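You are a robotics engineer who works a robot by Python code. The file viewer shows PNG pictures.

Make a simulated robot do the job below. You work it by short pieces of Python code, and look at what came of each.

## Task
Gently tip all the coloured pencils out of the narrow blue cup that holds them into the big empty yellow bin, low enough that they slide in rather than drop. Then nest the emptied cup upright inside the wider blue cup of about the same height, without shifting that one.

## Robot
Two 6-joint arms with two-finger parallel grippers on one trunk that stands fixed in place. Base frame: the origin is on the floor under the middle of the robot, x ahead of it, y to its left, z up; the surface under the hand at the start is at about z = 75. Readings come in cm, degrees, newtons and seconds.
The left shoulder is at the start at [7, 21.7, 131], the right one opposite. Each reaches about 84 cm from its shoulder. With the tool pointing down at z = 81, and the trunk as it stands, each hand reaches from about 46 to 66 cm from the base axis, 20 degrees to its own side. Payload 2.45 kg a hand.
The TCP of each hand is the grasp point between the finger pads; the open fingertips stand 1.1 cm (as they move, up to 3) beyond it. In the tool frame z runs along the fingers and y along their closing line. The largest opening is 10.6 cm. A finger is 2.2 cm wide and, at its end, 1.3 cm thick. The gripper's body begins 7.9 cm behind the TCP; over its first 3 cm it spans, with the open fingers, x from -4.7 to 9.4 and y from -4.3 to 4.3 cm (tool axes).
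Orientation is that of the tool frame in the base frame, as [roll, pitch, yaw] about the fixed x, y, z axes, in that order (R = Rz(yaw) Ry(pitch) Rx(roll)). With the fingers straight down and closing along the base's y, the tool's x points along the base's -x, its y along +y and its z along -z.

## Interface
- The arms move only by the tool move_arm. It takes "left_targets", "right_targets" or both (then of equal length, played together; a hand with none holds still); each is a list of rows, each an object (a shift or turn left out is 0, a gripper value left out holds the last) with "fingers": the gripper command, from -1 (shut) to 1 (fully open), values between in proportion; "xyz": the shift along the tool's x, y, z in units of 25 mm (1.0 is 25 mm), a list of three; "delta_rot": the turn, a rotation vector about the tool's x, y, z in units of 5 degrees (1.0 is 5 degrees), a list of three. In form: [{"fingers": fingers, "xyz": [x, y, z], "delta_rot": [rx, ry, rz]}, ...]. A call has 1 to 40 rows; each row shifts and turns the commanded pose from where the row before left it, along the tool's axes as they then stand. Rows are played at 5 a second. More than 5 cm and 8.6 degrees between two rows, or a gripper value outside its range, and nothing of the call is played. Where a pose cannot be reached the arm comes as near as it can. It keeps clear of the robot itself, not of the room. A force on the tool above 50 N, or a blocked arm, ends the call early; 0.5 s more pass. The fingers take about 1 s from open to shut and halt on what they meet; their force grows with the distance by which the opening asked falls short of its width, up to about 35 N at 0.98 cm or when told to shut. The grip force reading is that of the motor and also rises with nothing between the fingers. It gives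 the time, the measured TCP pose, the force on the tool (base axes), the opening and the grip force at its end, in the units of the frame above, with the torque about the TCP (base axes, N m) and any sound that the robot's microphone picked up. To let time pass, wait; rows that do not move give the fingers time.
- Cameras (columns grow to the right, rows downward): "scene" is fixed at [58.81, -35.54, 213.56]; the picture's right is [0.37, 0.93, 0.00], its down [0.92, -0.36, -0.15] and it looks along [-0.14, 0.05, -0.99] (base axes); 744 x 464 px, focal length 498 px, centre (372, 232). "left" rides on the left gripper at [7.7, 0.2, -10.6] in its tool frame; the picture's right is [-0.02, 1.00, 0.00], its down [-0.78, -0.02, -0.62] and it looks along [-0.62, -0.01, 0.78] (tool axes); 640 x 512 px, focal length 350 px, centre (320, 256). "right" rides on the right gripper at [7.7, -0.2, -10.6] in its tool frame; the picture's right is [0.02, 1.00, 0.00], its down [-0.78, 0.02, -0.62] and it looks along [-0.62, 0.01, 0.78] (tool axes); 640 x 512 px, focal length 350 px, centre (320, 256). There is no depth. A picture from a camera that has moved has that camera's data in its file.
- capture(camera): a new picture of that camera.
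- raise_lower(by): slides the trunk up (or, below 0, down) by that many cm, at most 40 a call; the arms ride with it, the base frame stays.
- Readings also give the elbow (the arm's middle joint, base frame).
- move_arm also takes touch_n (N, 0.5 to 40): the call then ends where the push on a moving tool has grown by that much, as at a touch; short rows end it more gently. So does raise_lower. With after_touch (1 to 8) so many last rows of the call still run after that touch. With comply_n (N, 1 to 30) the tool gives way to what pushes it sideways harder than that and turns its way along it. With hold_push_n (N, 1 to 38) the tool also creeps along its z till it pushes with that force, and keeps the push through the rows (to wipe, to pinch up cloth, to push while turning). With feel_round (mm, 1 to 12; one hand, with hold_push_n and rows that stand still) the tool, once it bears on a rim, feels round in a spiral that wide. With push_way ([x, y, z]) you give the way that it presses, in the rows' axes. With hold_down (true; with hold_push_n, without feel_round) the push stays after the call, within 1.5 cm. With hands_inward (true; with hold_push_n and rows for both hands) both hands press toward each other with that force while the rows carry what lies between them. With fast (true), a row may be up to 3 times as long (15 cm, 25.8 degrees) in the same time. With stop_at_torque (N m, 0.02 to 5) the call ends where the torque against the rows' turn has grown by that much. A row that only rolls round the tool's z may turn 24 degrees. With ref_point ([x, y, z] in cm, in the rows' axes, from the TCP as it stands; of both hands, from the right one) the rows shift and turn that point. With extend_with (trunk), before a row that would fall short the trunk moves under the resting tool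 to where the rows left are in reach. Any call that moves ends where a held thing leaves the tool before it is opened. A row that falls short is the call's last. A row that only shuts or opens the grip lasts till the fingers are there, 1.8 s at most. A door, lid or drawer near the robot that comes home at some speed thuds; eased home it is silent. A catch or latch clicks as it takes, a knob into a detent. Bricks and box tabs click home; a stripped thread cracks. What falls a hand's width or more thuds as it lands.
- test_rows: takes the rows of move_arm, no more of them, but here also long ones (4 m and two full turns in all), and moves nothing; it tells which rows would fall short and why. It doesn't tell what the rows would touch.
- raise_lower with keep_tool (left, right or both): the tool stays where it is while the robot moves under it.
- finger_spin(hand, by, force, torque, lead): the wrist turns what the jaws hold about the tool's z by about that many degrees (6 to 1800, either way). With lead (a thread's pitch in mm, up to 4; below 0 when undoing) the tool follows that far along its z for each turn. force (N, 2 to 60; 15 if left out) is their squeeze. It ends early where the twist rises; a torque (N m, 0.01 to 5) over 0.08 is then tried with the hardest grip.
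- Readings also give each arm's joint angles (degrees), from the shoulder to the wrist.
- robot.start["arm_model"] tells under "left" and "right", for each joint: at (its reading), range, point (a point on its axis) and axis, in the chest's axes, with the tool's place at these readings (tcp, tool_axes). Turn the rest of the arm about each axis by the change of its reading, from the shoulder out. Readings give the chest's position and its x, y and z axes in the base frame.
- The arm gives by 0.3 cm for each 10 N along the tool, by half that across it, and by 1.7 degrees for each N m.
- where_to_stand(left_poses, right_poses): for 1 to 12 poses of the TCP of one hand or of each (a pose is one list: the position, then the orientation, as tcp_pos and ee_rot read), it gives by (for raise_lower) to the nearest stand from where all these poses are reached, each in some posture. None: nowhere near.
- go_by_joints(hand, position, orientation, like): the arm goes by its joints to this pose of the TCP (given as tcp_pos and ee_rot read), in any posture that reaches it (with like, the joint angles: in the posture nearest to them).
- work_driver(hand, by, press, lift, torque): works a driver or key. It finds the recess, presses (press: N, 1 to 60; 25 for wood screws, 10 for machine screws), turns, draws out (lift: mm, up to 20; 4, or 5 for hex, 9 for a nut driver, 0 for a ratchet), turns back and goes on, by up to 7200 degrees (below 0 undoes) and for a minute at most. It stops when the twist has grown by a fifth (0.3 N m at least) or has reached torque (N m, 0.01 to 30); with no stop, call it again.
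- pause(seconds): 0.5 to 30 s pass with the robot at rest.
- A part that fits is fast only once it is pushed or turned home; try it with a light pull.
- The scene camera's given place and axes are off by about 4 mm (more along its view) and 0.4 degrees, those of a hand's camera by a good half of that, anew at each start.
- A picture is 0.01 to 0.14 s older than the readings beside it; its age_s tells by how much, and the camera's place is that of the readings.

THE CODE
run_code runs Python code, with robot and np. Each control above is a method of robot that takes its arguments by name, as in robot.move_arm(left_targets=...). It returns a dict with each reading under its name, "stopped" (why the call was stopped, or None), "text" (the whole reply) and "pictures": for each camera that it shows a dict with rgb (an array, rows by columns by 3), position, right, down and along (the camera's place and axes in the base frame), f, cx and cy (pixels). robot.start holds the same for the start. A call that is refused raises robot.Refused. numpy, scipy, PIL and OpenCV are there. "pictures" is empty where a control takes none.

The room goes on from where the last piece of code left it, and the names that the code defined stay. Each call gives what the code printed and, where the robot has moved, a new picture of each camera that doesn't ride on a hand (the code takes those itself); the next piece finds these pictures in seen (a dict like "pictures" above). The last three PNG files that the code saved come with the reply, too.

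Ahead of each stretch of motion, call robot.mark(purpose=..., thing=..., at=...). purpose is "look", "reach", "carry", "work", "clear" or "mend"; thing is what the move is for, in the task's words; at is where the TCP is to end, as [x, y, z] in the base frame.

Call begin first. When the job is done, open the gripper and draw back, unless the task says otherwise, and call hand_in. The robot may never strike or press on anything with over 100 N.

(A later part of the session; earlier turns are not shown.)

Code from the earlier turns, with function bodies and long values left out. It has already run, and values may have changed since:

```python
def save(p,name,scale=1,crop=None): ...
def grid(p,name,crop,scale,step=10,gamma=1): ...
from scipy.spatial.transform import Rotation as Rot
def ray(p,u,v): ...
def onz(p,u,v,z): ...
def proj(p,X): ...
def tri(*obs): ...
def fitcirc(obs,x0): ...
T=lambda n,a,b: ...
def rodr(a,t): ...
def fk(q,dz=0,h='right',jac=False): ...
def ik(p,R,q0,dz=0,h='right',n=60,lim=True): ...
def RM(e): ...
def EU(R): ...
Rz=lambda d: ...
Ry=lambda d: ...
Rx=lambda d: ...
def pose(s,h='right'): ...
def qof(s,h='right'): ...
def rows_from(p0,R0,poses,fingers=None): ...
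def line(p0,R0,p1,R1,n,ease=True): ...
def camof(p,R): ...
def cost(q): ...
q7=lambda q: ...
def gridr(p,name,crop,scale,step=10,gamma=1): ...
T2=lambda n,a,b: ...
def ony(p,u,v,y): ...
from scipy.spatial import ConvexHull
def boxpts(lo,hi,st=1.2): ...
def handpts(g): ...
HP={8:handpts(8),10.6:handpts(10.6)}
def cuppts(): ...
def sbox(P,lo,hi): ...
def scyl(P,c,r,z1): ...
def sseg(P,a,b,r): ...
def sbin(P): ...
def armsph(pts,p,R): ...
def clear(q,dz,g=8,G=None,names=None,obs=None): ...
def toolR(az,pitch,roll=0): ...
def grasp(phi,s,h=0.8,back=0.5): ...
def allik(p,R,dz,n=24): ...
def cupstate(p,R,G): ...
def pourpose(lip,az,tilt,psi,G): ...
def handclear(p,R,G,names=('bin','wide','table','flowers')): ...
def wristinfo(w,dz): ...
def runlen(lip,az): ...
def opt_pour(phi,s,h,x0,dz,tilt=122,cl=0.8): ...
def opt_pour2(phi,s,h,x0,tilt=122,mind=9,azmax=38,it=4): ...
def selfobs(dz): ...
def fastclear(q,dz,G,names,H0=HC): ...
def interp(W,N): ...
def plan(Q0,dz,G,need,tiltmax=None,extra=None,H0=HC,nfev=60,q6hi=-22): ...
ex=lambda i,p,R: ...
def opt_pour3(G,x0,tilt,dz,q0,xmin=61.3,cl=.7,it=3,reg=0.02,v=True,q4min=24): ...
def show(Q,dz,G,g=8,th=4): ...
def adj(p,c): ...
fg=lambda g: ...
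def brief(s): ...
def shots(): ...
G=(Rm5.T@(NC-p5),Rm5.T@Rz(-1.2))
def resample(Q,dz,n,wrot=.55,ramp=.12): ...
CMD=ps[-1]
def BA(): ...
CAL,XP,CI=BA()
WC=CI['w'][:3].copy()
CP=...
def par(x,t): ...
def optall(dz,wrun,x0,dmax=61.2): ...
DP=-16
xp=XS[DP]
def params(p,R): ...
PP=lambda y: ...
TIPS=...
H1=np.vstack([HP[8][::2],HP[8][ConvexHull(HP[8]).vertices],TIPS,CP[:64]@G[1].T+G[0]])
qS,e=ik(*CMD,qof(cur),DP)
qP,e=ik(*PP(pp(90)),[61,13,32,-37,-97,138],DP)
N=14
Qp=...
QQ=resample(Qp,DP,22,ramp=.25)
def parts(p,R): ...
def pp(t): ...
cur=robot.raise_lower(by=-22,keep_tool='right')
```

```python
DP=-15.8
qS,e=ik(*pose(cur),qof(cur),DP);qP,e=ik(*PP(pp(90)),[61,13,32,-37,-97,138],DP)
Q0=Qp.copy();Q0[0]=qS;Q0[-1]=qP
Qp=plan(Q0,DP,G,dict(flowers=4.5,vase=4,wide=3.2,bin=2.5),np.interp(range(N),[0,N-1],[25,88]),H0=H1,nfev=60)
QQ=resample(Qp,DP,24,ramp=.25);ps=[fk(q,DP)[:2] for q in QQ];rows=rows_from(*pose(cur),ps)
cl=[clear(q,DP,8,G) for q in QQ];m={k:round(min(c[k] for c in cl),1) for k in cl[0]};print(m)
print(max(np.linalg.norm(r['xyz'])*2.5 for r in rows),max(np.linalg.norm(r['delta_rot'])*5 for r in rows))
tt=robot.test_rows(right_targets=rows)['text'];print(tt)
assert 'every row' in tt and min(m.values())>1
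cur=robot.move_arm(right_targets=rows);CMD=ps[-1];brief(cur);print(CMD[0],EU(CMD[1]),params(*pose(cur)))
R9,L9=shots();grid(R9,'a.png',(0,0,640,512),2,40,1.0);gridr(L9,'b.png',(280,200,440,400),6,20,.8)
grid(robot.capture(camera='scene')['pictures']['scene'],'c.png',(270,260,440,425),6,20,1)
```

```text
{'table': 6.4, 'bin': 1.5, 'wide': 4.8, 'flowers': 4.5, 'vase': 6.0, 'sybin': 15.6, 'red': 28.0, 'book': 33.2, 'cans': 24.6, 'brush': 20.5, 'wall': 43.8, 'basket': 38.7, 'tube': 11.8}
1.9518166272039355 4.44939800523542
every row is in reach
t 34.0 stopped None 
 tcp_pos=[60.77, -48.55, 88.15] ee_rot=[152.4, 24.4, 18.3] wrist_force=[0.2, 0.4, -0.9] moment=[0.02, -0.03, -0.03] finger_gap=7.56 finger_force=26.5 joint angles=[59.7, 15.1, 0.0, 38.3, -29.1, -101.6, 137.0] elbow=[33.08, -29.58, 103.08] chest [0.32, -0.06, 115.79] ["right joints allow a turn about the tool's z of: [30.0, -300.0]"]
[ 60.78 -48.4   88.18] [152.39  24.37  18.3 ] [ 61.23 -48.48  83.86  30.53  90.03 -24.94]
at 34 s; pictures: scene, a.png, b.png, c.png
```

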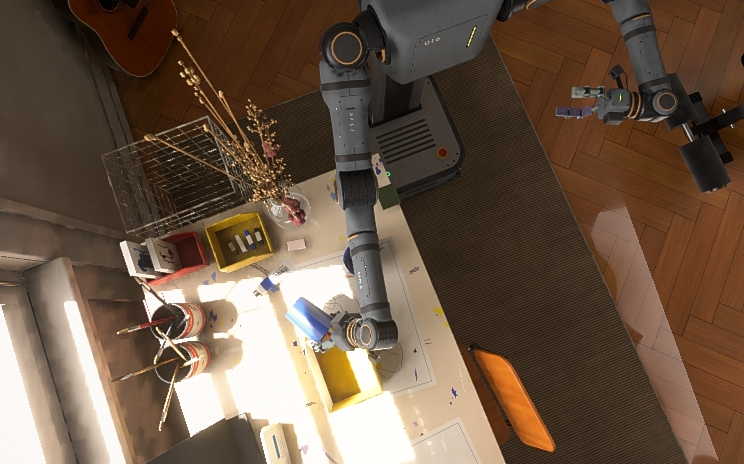

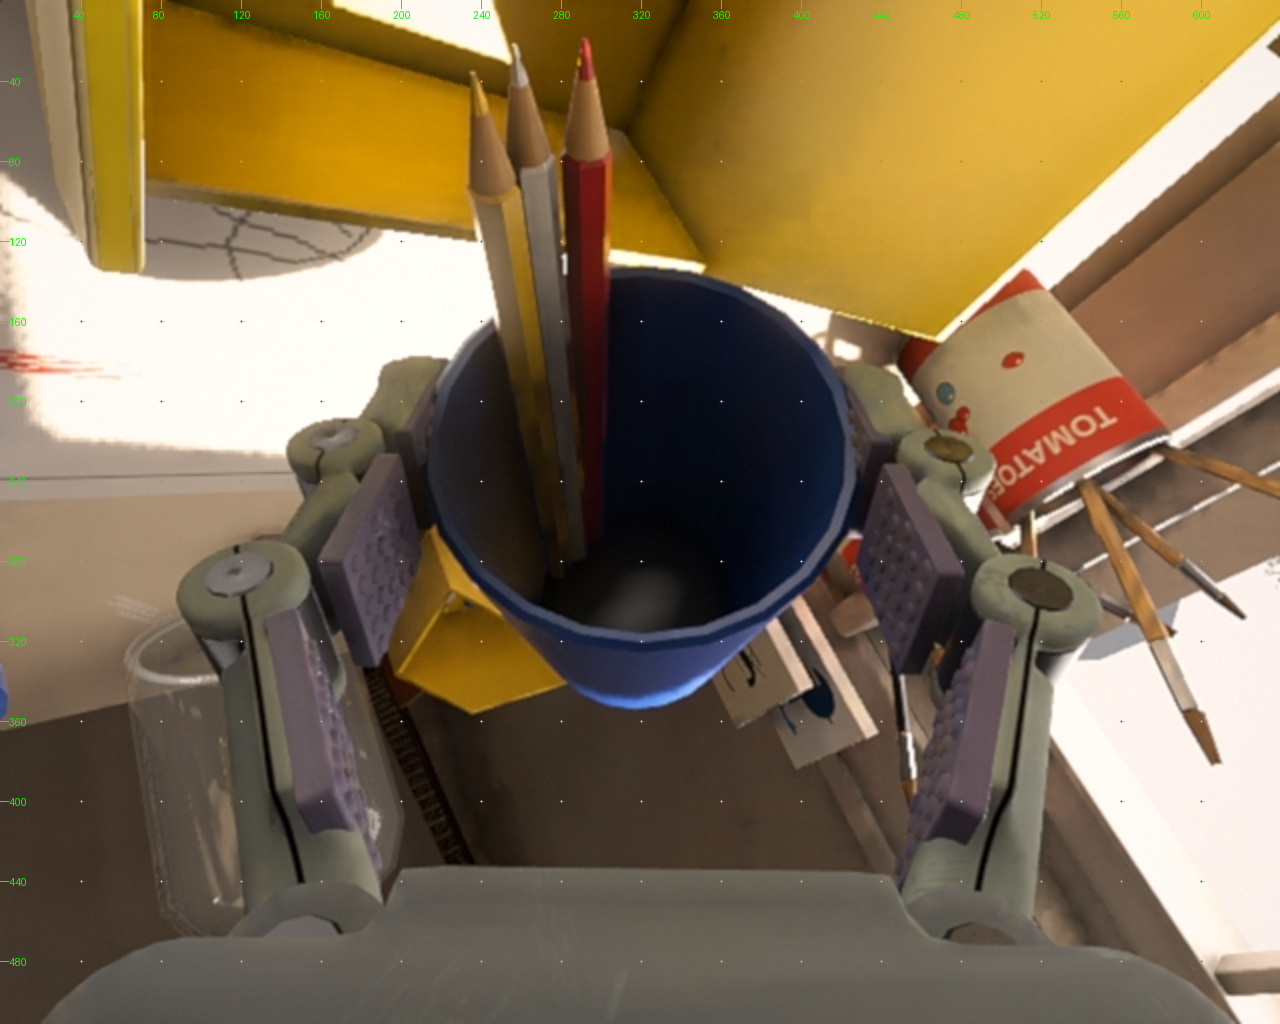

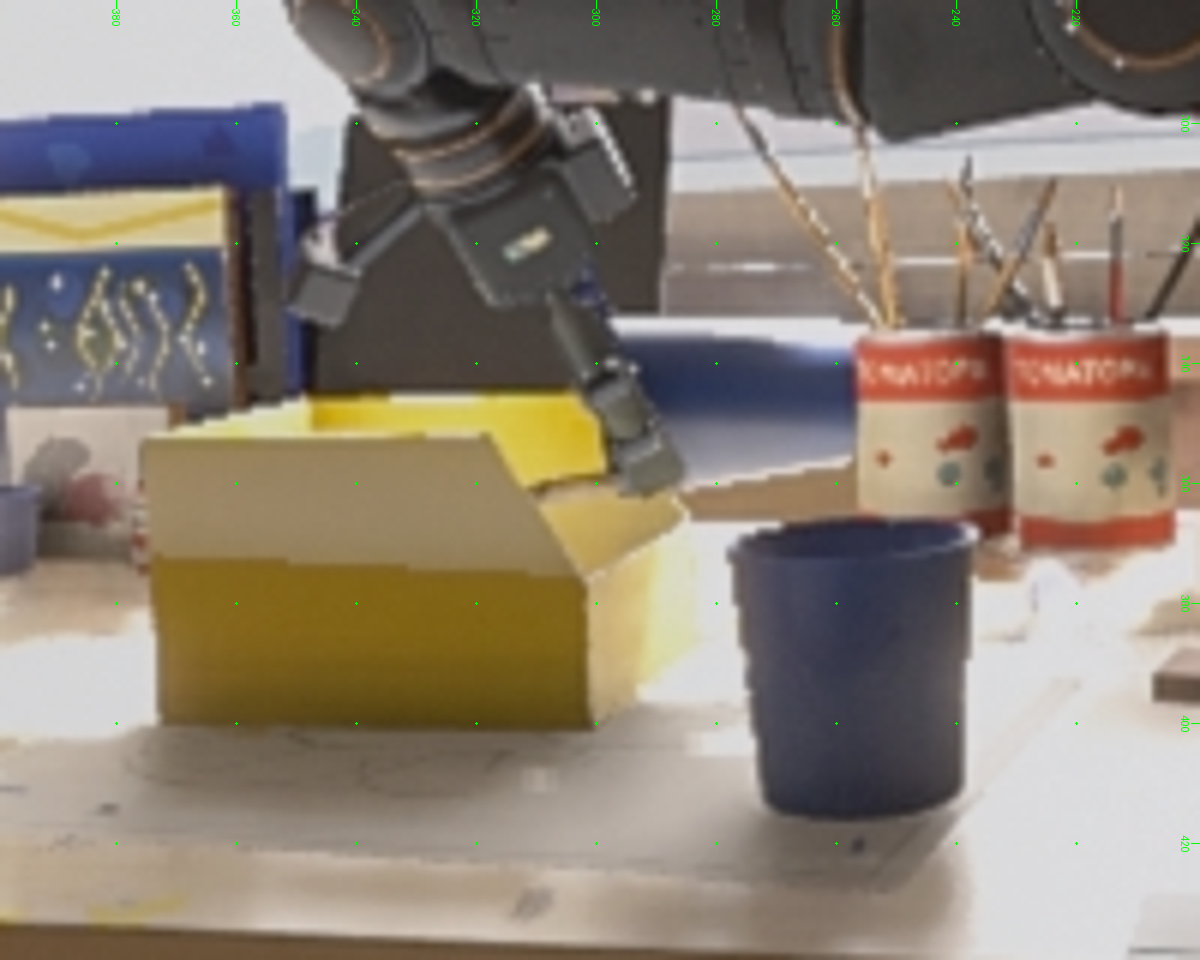

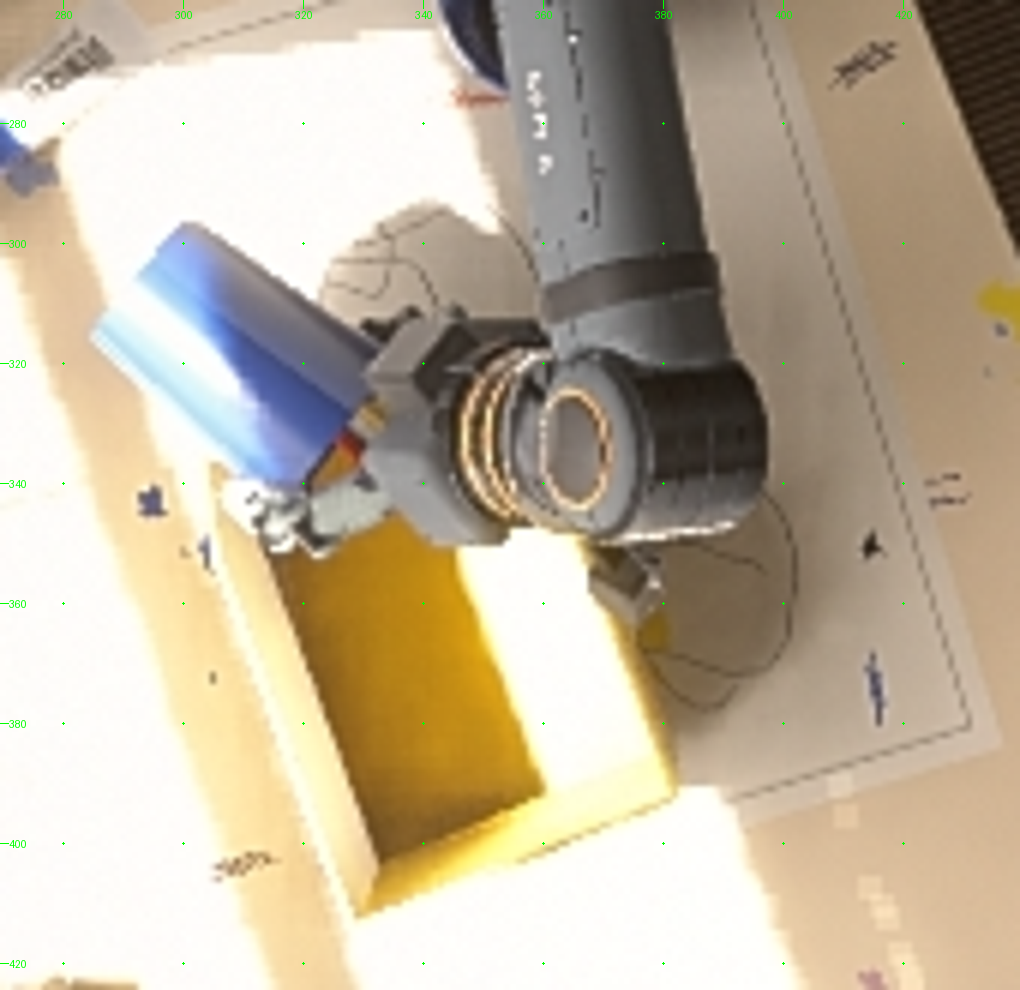

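```python
A9=adj(R9,CAL['r']);print(proj(A9,[[60.3,-54.8,81.6],[63.85,-54.8,87.75],[63.85,-40.9,87.75],[60.3,-54.8,75.8]]))
ts=np.r_[91.5,94,97,100,np.arange(102,122.1,1.25)]
ps=[PP(pp(t)) for t in ts];rows=rows_from(*CMD,ps)+[{},{}]
for t in ts[::3]:print(t,parts(*PP(pp(t))))
print(robot.test_rows(right_targets=rows)['text'])
```

```text
[[352.59 135.54]
 [462.9  172.78]
 [ 55.19 142.73]
 [310.68  69.37]]
91.5 {'fL': 2.3, 'fR': 1.5, 'body': 3.5, 'cam': 3.1, 'cup': 1.8}
100.0 {'fL': 1.1, 'fR': 1.7, 'body': 1.5, 'cam': 1.2, 'cup': 1.3}
104.5 {'fL': 0.9, 'fR': 2.3, 'body': 1.2, 'cam': 1.4, 'cup': 1.3}
108.25 {'fL': 0.7, 'fR': 2.9, 'body': 1.1, 'cam': 1.7, 'cup': 1.4}
112.0 {'fL': 0.7, 'fR': 3.3, 'body': 1.0, 'cam': 2.0, 'cup': 1.5}
115.75 {'fL': 0.8, 'fR': 3.2, 'body': 0.9, 'cam': 2.4, 'cup': 1.4}
119.5 {'fL': 0.9, 'fR': 2.7, 'body': 0.9, 'cam': 2.7, 'cup': 1.3}
every row is in reach
at 34 s; pictures: scene
```

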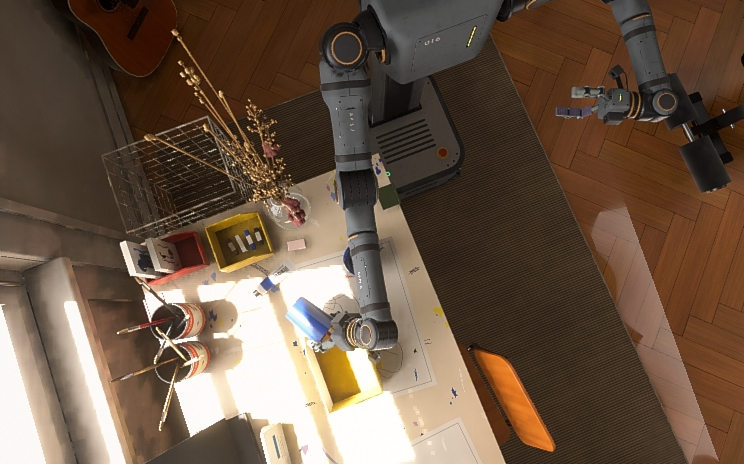

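```python
robot.mark(purpose='work',thing='tip the coloured pencils into the big yellow bin',at=ps[-1][0].tolist())
cur=robot.move_arm(right_targets=rows);CMD=ps[-1];brief(cur);print(CMD[0],EU(CMD[1]),params(*pose(cur)))
R10,L10=shots();grid(R10,'a.png',(0,0,640,512),2,40,1.0);gridr(L10,'b.png',(280,200,440,400),6,20,.8)
grid(robot.capture(camera='scene')['pictures']['scene'],'c.png',(270,260,440,425),6,20,1)
```

```text
t 38.6 stopped None 
 tcp_pos=[62.74, -47.84, 87.15] ee_rot=[111.4, 46.4, 13.9] wrist_force=[0.5, -0.4, -0.6] moment=[0.01, -0.03, 0.02] finger_gap=7.56 finger_force=26.7 joint angles=[49.6, 5.1, 0.0, 34.8, -72.3, -86.3, 136.4] elbow=[31.59, -24.43, 98.3] chest [0.31, -0.02, 115.79] ["right joints allow a turn about the tool's z of: [30.0, -300.0]"]
[ 62.89 -47.69  87.23] [111.52  46.4   13.78] [ 61.64 -49.37  83.38  43.95 122.04 -49.19]
at 39 s; pictures: scene, a.png, b.png, c.png
```

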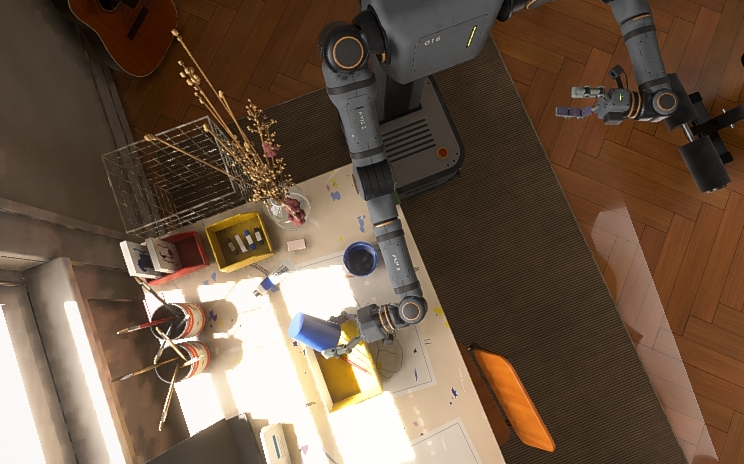

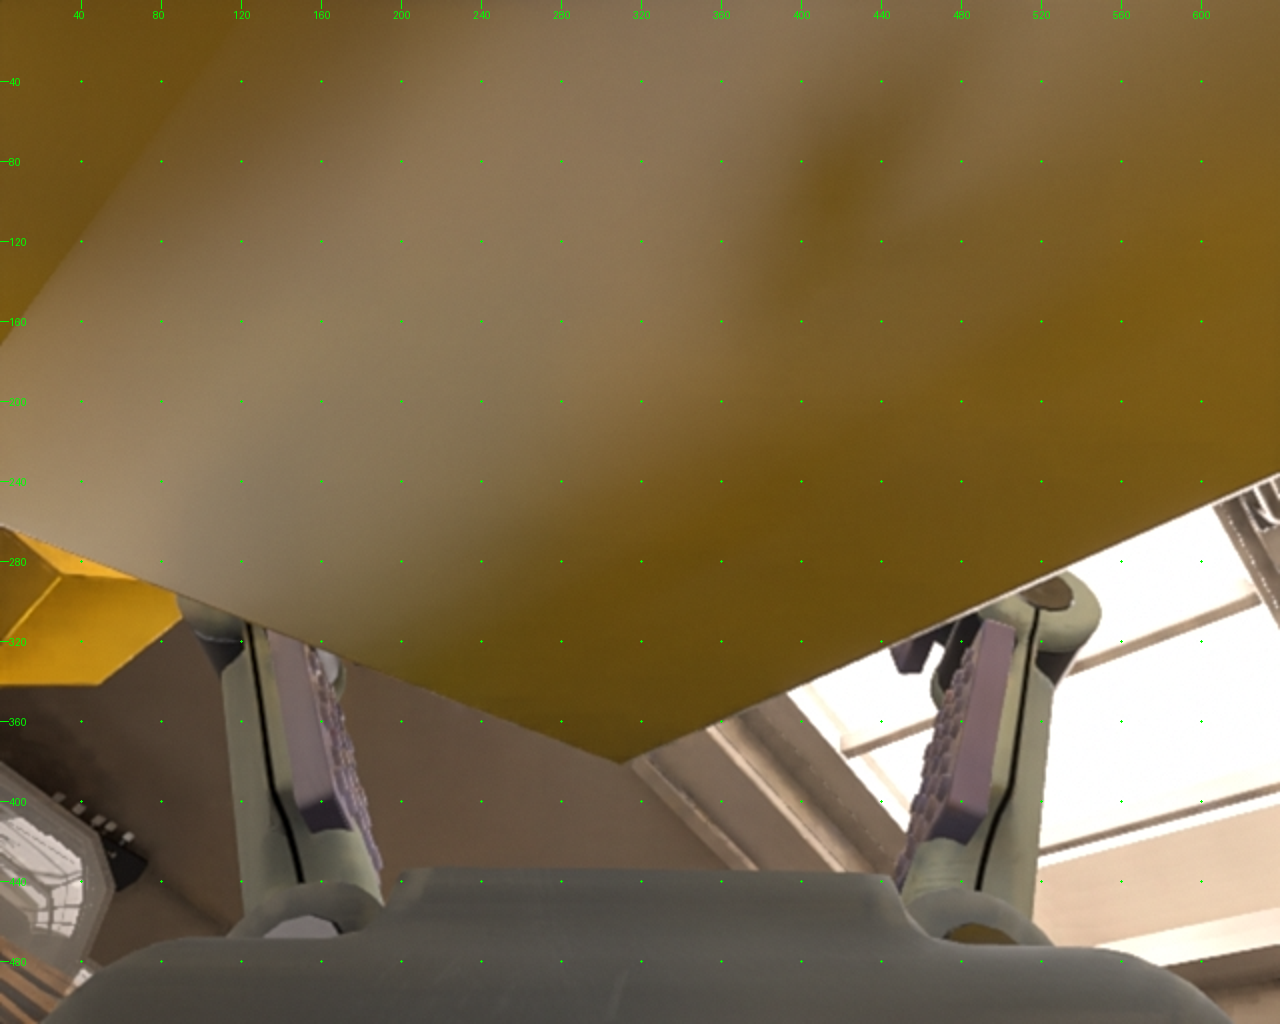

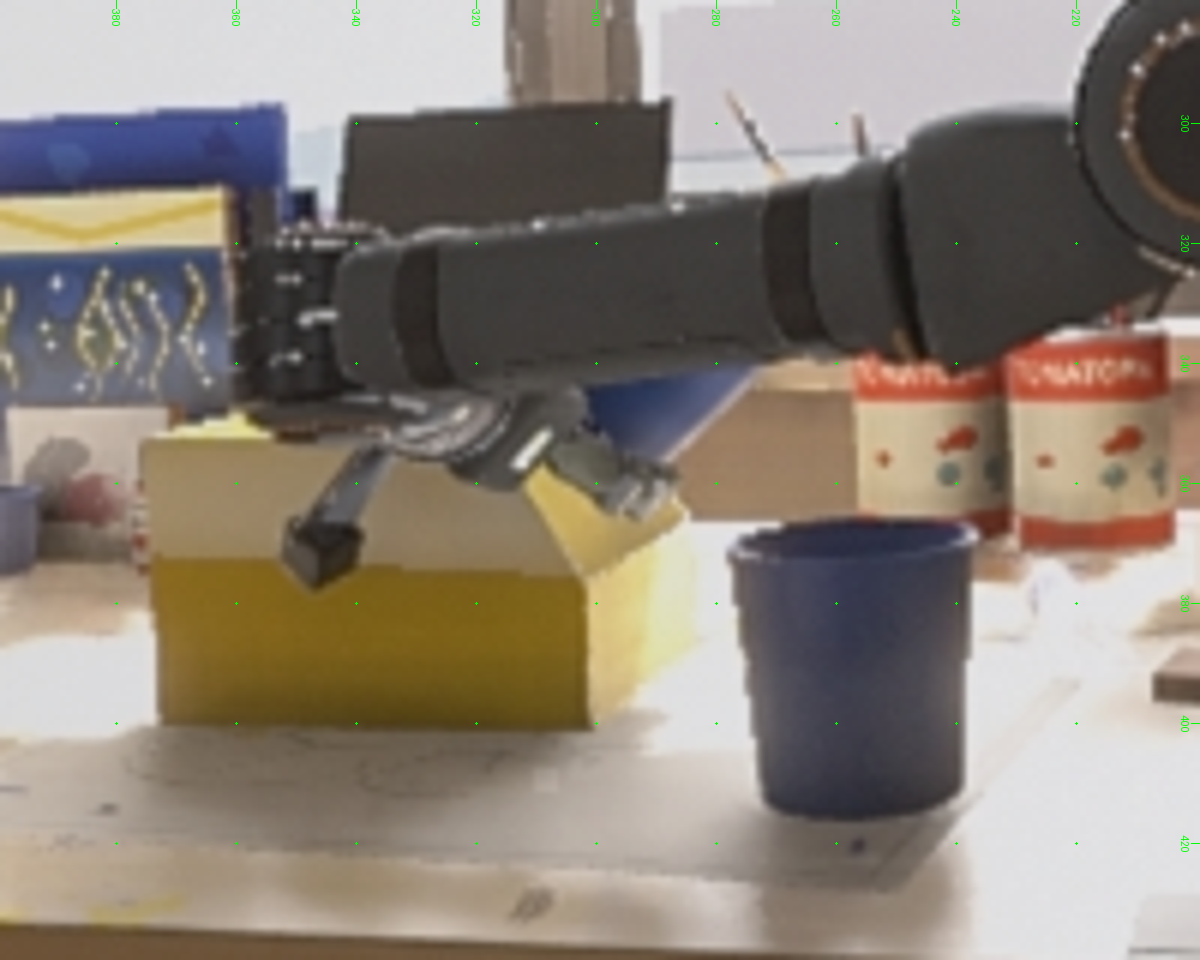

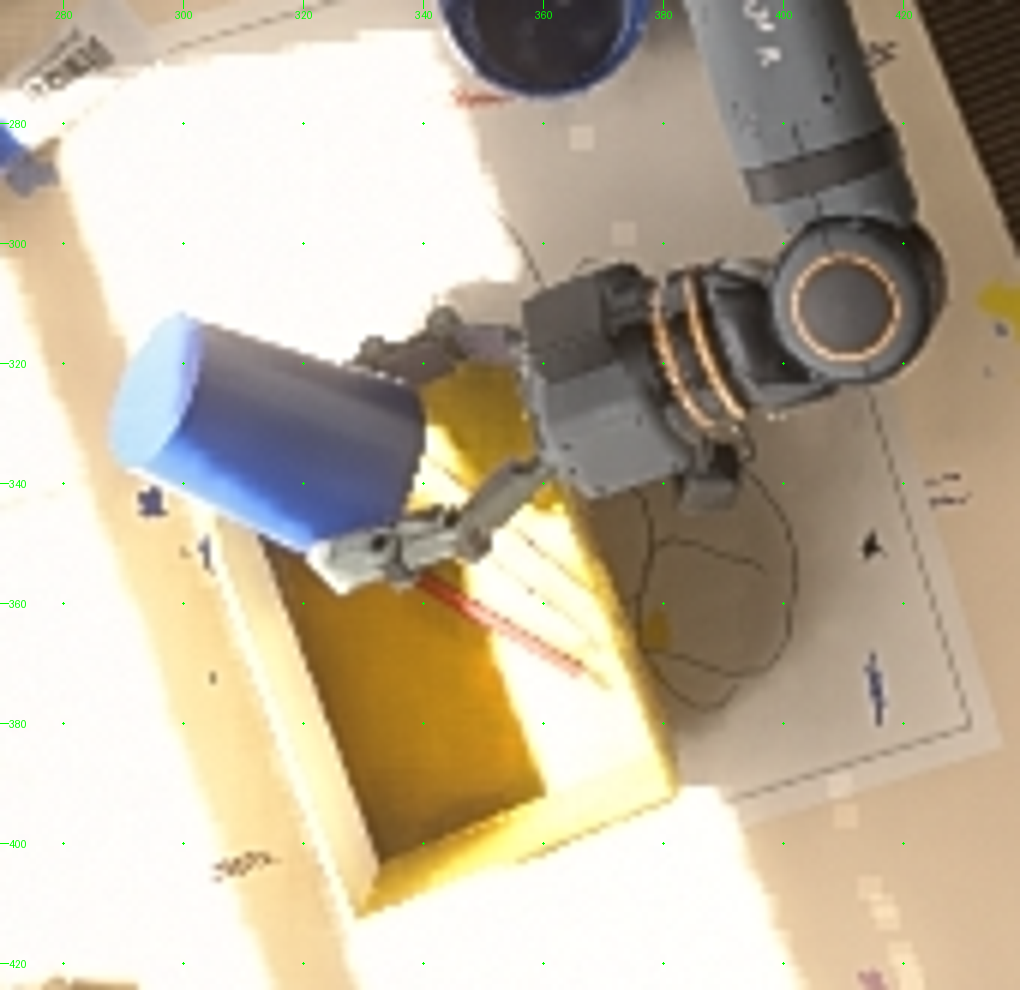

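```python
S10=robot.capture(camera='scene')['pictures']['scene'];AS=adj(S10,CAL['s'])
grid(S10,'a.png',(315,315,390,395),13,10,6)
lip=params(*pose(cur))[:3]
for uv in [(371.5,374),(369,369.5),(370,359)]:
    X=onz(AS,*uv,76);print(X,np.linalg.norm(X-lip))
print(proj(AS,lip),onz(AS,342,336,75.8),onz(AS,340,356,76))
gridr(L10,'b.png',(340,275,390,325),18,10,1)
```

```text
[ 76.2 -42.4  76. ] 17.744523416570043
[ 74.87 -42.6   76.  ] 16.586279655853737
[ 72.41 -41.34  76.  ] 15.324384245063536
[325.35 333.9 ] [ 63.99 -46.17  75.8 ] [ 68.71 -48.56  76.  ]
at 39 s; pictures: a.png, b.png
```

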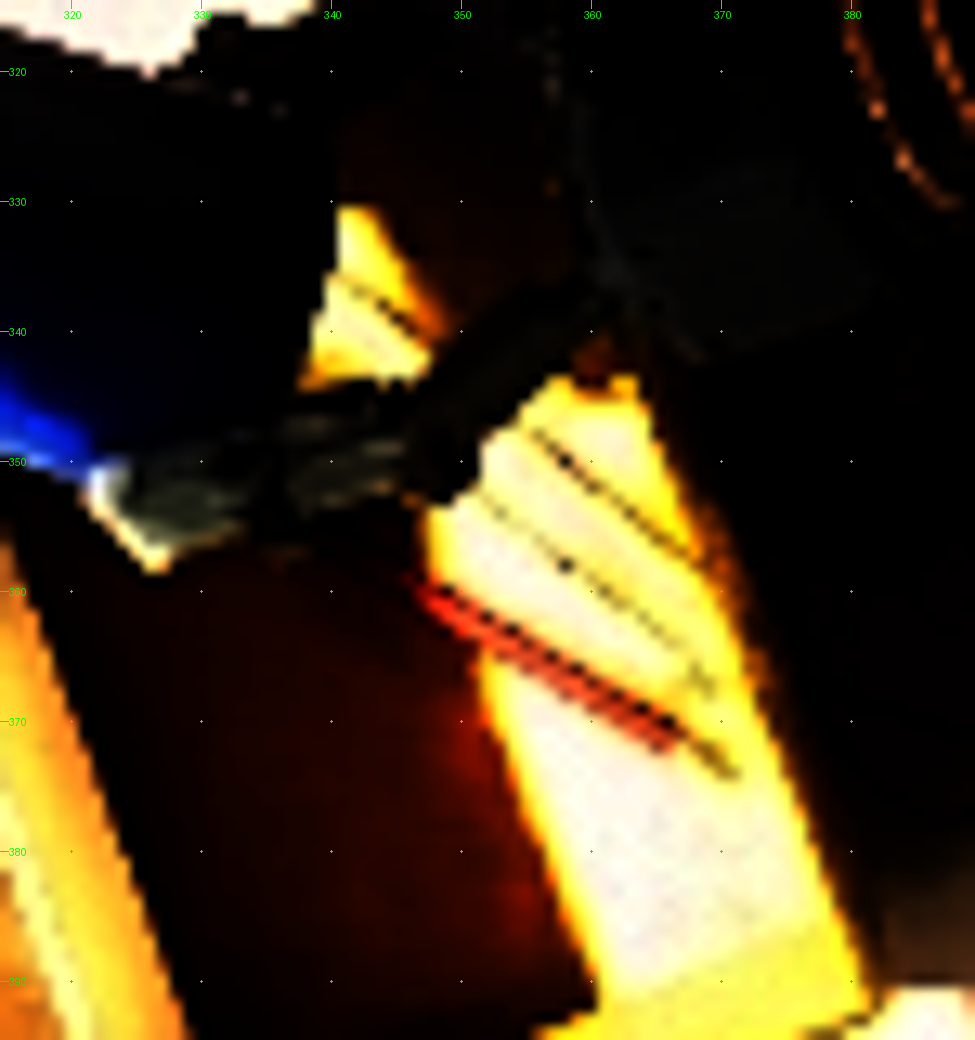

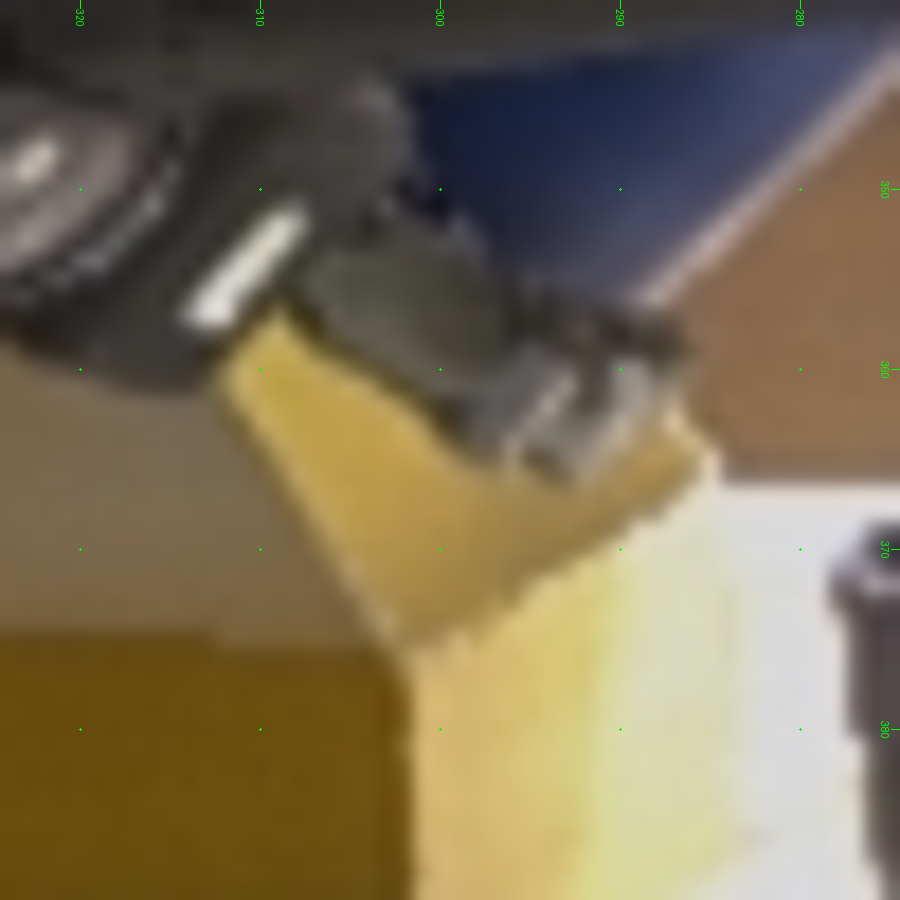

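```python
qN=qof(cur)
print([round(clear(qN,DP+d,8,G,['bin'])['bin'],1) for d in np.arange(0,14,1.)])
for dz in (-3,0,3,6):
  for az in (-22,-28,-34):
    R=Rz(az)@G[1].T;o=[]
    qa,e=ik(np.r_[WC[:2],97.3]-R@G[0],R,[-20,3,120,130,43,55],dz,lim=False)
    qb,e=ik(np.r_[WC[:2],86.8]-R@G[0],R,qa,dz,lim=False)
    path=[qN+(qa-qN)*s for s in np.linspace(0,1,30)];cl=[clear(q,dz,8,G,['bin','wide','flowers','vase']) for q in path]
    P=np.array([fk(q,dz)[0] for q in path]);Rs=[fk(q,dz)[1] for q in path]
    print(dz,az,qa.round(),qb.round(),{k:round(min(c[k] for c in cl),1) for k in cl[0]},'len',round(np.linalg.norm(np.diff(P,axis=0),axis=1).sum()),'rot',round(sum(np.degrees(Rot.from_matrix(a.T@b).magnitude()) for a,b in zip(Rs,Rs[1:]))),P.min(0).round(),P.max(0).round())
```

```text
[0.7, 1.0, 1.3, 1.6, 2.0, 2.7, 3.3, 3.8, 4.1, 4.5, 5.1, 5.7, 6.5, 7.3]
-3 -22 [-27.  27. 132. 159.  54.  51.] [-27.  14. 114. 147.  35.  54.] {'bin': -0.2, 'wide': 2.2, 'flowers': 3.3, 'vase': 9.4} len 69 rot 209 [ 47. -48.  86.] [ 71. -30. 106.]
-3 -28 [-24.  15. 131. 153.  56.  46.] [-25.   8. 113. 140.  39.  56.] {'bin': -0.2, 'wide': 2.2, 'flowers': 6.7, 'vase': 12.0} len 73 rot 214 [ 47. -48.  86.] [ 72. -26. 107.]
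-3 -34 [-22.   5. 129. 145.  58.  43.] [-23.   3. 112. 133.  42.  58.] {'bin': -0.2, 'wide': 2.2, 'flowers': 7.9, 'vase': 13.2} len 78 rot 219 [ 47. -48.  87.] [ 73. -23. 107.]
0 -22 [-28.  22. 127. 156.  48.  50.] [-26.  12. 108. 141.  30.  57.] {'bin': -0.2, 'wide': 2.2, 'flowers': 4.1, 'vase': 11.4} len 68 rot 204 [ 47. -48.  87.] [ 70. -28. 105.]
0 -28 [-25.  12. 126. 150.  51.  48.] [-24.   7. 107. 135.  35.  61.] {'bin': -0.2, 'wide': 2.2, 'flowers': 7.1, 'vase': 12.9} len 72 rot 209 [ 47. -48.  88.] [ 71. -25. 106.]
0 -34 [-23.   4. 125. 142.  53.  47.] [-22.   3. 106. 129.  39.  64.] {'bin': -0.2, 'wide': 2.2, 'flowers': 7.9, 'vase': 13.2} len 75 rot 214 [ 47. -48.  88.] [ 72. -22. 106.]
3 -22 [-28.  18. 122. 152.  43.  50.] [-24.  10. 101. 135.  26.  63.] {'bin': -0.2, 'wide': 2.2, 'flowers': 4.7, 'vase': 12.7} len 67 rot 200 [ 47. -48.  89.] [ 69. -26. 106.]
3 -28 [-26.  10. 121. 146.  46.  50.] [-22.   6. 100. 129.  31.  67.] {'bin': -0.2, 'wide': 2.2, 'flowers': 7.3, 'vase': 12.9} len 70 rot 205 [ 47. -48.  89.] [ 70. -24. 106.]
3 -34 [-23.   4. 120. 139.  48.  51.] [-21.   2.  99. 123.  36.  71.] {'bin': -0.2, 'wide': 2.2, 'flowers': 7.9, 'vase': 13.2} len 74 rot 209 [ 47. -48.  90.] [ 71. -22. 106.]
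6 -22 [-27.  15. 116. 149.  37.  52.] [-22.   9.  94. 126.  23.  72.] {'bin': -0.2, 'wide': 2.2, 'flowers': 5.2, 'vase': 12.7} len 66 rot 196 [ 47. -48.  90.] [ 68. -25. 109.]
6 -28 [-25.   9. 116. 142.  41.  54.] [-21.   5.  93. 121.  28.  75.] {'bin': -0.1, 'wide': 2.2, 'flowers': 7.3, 'vase': 12.9} len 69 rot 201 [ 47. -48.  91.] [ 69. -23. 109.]
6 -34 [-23.   3. 114. 135.  44.  56.] [-19.   2.  92. 116.  33.  79.] {'bin': -0.2, 'wide': 2.2, 'flowers': 7.9, 'vase': 13.2} len 72 rot 205 [ 47. -48.  91.] [ 70. -21. 109.]
at 39 s; pictures: none, as the robot has not moved
```

```python
DN=DP+12;AZ=-32;RN=Rz(AZ)@G[1].T
pA=np.r_[WC[:2],97.2]-RN@G[0]
qa,e=ik(pA,RN,[-22,8,130,-35,-58,-138],DN);qb,e2=ik(np.r_[WC[:2],86.6]-RN@G[0],RN,qa,DN);print(qa,e,qb,e2)
qN,e=ik(*pose(cur),qof(cur),DP)
N=16;pS=fk(qN,DN)[0]
def ex2(i,p,R):
    d=(pA-pS)/np.linalg.norm(pA-pS);v=p-pS;return 1.2*np.linalg.norm(v-(v@d)*d)
Qn=plan(interp([qN,qa],N),DN,G,dict(flowers=5,vase=5,wide=2.3,bin=3.5),[180]*N,ex2,H0=HP[8][::3],nfev=80)
QQ=resample(Qn,DN,38,wrot=2,ramp=.1)
show(QQ[::2],DN,G,8,6);show(QQ[-1:],DN,G,8,6)
ps=[fk(q,DN)[:2] for q in QQ];rows=rows_from(*fk(qN,DN)[:2],ps)
print(max(np.linalg.norm(r['xyz'])*2.5 for r in rows),max(np.linalg.norm(r['delta_rot'])*5 for r in rows),sum(np.linalg.norm(r['delta_rot'])*5 for r in rows))
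```

```text
[ -22.3     8.67  130.98  -31.56  -58.42 -136.65] 0.0001339798998809122 [ -23.72    4.75  113.21  -43.56  -41.95 -123.49] 0.00042237756676942863
[ 49   5  35 -72 -86 134] [ 62.7 -47.8  99.1] az -92 dn 15 tilt 123 {}
[ 47   5  40 -71 -86 123] [ 62.6 -47.7  99.1] az -90 dn 16 tilt 128 {}
[ 43   5  48 -69 -85 106] [ 62.3 -47.4  99. ] az -88 dn 17 tilt 133 {}
[ 39   5  55 -67 -84  89] [ 61.9 -47.1  99. ] az -86 dn 18 tilt 135 {}
[ 34   5  62 -65 -83  72] [ 61.4 -46.6  98.9] az -82 dn 19 tilt 133 {}
[ 30   6  69 -63 -82  55] [ 60.8 -46.1  98.8] az -79 dn 20 tilt 129 {}
[ 26   6  76 -61 -80  39] [ 60.1 -45.5  98.7] az -76 dn 21 tilt 122 {}
[ 22   6  82 -59 -78  23] [ 59.3 -44.8  98.6] az -72 dn 21 tilt 114 {}
[ 18   6  88 -56 -77   7] [ 58.4 -44.1  98.5] az -68 dn 22 tilt 105 {'bin': 6.0}
[ 14   6  93 -54 -75  -8] [ 57.5 -43.3  98.4] az -64 dn 22 tilt 95 {}
[ 10   6  99 -52 -73 -23] [ 56.5 -42.4  98.2] az -61 dn 23 tilt 85 {}
[  6   7 104 -49 -71 -38] [ 55.4 -41.5  98.1] az -57 dn 23 tilt 74 {'bin': 4.6}
[  2   7 108 -47 -69 -53] [ 54.3 -40.5  97.9] az -53 dn 23 tilt 64 {'bin': 3.3, 'flowers': 5.9}
[ -2   7 113 -44 -67 -68] [ 53.1 -39.4  97.8] az -49 dn 24 tilt 53 {'bin': 3.9, 'flowers': 5.3}
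[ -7   8 117 -42 -65 -82] [ 51.8 -38.3  97.7] az -46 dn 24 tilt 42 {'bin': 5.0, 'wide': 5.4, 'flowers': 5.3}
[-11   8 121 -39 -63 -97] [ 50.5 -37.1  97.6] az -42 dn 25 tilt 30 {'wide': 3.0}
[ -15    8  125  -36  -62 -111] [ 49.1 -35.9  97.4] az -38 dn 25 tilt 19 {'wide': 2.3}
[ -19    8  129  -34  -60 -125] [ 47.7 -34.7  97.2] az -35 dn 26 tilt 9 {'wide': 2.2}
[ -22    9  131  -32  -59 -134] [ 46.8 -33.9  96.9] az -33 dn 27 tilt 2 {'wide': 2.1}
[ -22    9  131  -32  -58 -137] [ 46.5 -33.7  96.8] az -32 dn 27 tilt 0 {'wide': 2.1}
0.9607660003918383 7.17381823530763 250.6173334611847
at 39 s; pictures: none, as the robot has not moved
```

```python
robot.mark(purpose='carry',thing='emptied narrow blue cup into the wider blue cup',at=(np.r_[WC[:2],86.9]-RN@G[0]).tolist())
cur=robot.raise_lower(by=12);brief(cur)
R11,L11=shots();grid(R11,'a.png',(0,0,640,512),2,40,.9)
grid(robot.capture(camera='scene')['pictures']['scene'],'c.png',(270,260,440,425),6,20,1.5)
QQ=resample(Qn,DN,33,wrot=2,ramp=.1);ps=[fk(q,DN)[:2] for q in QQ];rows=rows_from(*pose(cur),ps)
print(max(np.linalg.norm(r['delta_rot'])*5 for r in rows));print(robot.test_rows(right_targets=rows)['text'])
```

```text
t 40.7 stopped None 
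 tcp_pos=[62.82, -47.87, 99.05] ee_rot=[111.4, 46.4, 13.9] wrist_force=[0.9, -0.2, 0.1] moment=[0.01, -0.02, 0.02] finger_gap=7.56 finger_force=26.0 joint angles=[49.5, 5.1, 0.0, 35.1, -72.3, -86.4, 136.2] elbow=[31.64, -24.13, 110.18] chest [0.43, 0.12, 127.66] []
8.256905718528035
every row is in reach
at 41 s; pictures: scene, a.png, c.png
```

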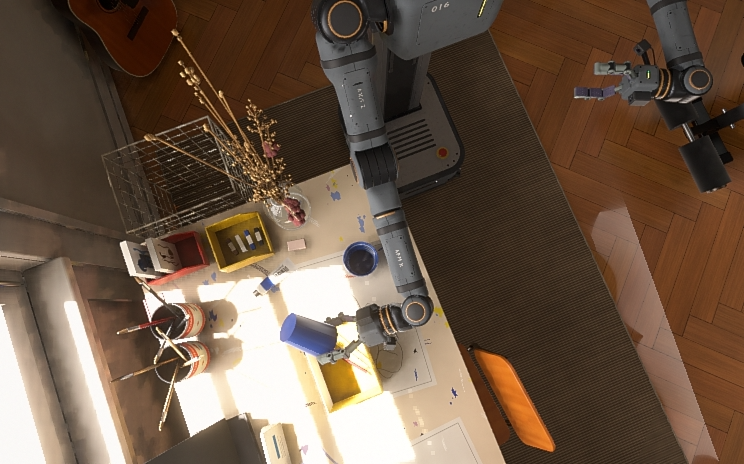

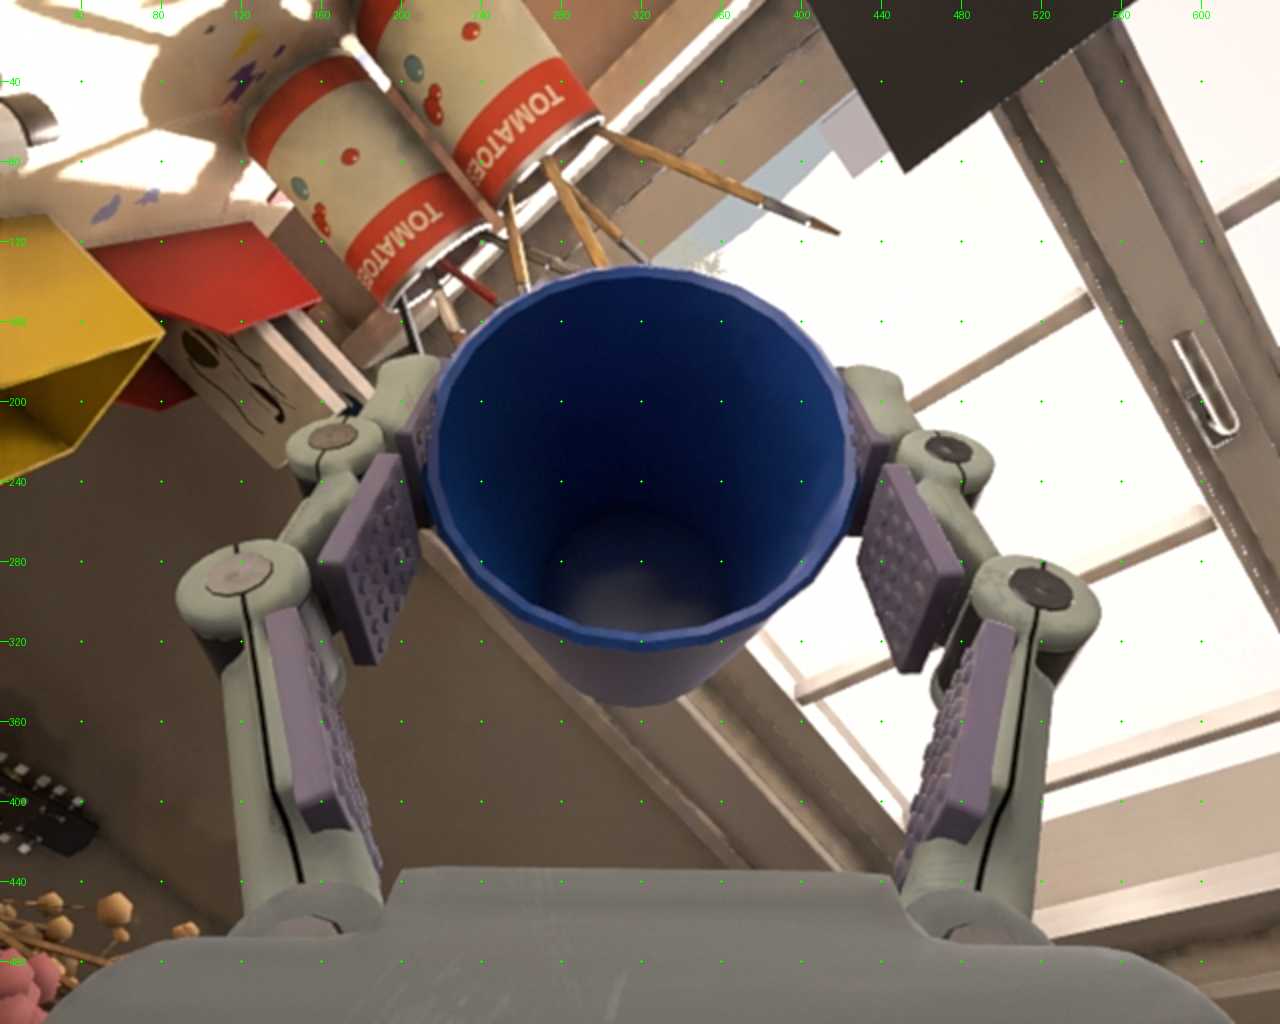

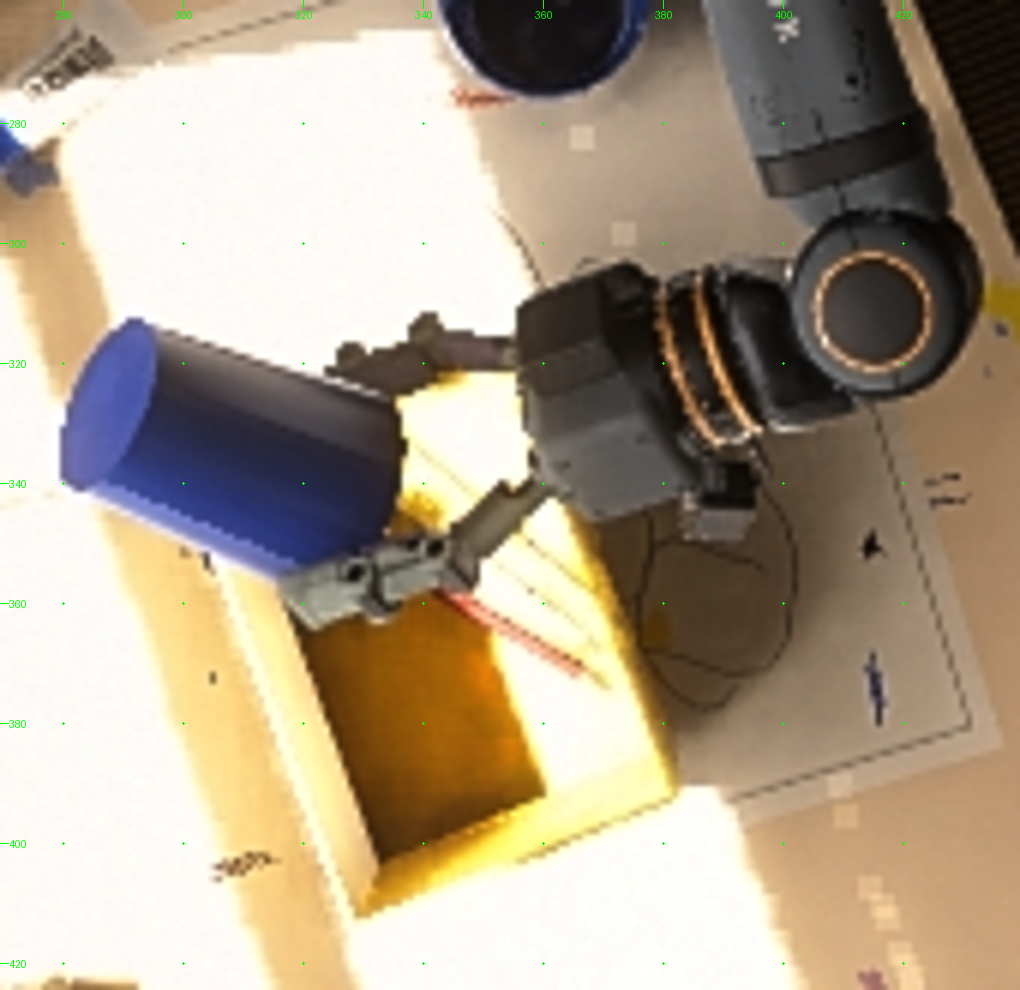

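```python
cur=robot.move_arm(right_targets=rows);CMD=ps[-1];brief(cur);print(CMD[0],EU(CMD[1]),cupstate(*pose(cur),G)[:2])
R12,L12=shots();S12=robot.capture(camera='scene')['pictures']['scene']
grid(R12,'a.png',(0,0,640,512),2,40,.8);gridr(L12,'b.png',(340,205,470,305),9,10,.7)
grid(S12,'c.png',(290,220,410,420),6,10,1)
```

```text
t 48.3 stopped None 
 tcp_pos=[46.61, -33.68, 96.99] ee_rot=[-179.9, -63.0, -32.4] wrist_force=[0.1, -0.2, -0.4] moment=[0.01, -0.02, -0.04] finger_gap=7.56 finger_force=26.5 joint angles=[-22.1, 9.0, 0.0, 131.1, -31.5, -58.9, -136.4] elbow=[-1.11, -26.12, 98.66] chest [0.18, 0.13, 127.73] ["right joints allow a turn about the tool's z of: [300.0, -30.0]"]
[ 46.54 -33.69  96.76] [-179.9  -62.9  -32.1] (array([ 47.02, -33.91,  97.43]), array([-0.,  0.,  1.]))
at 48 s; pictures: scene, a.png, b.png, c.png
```

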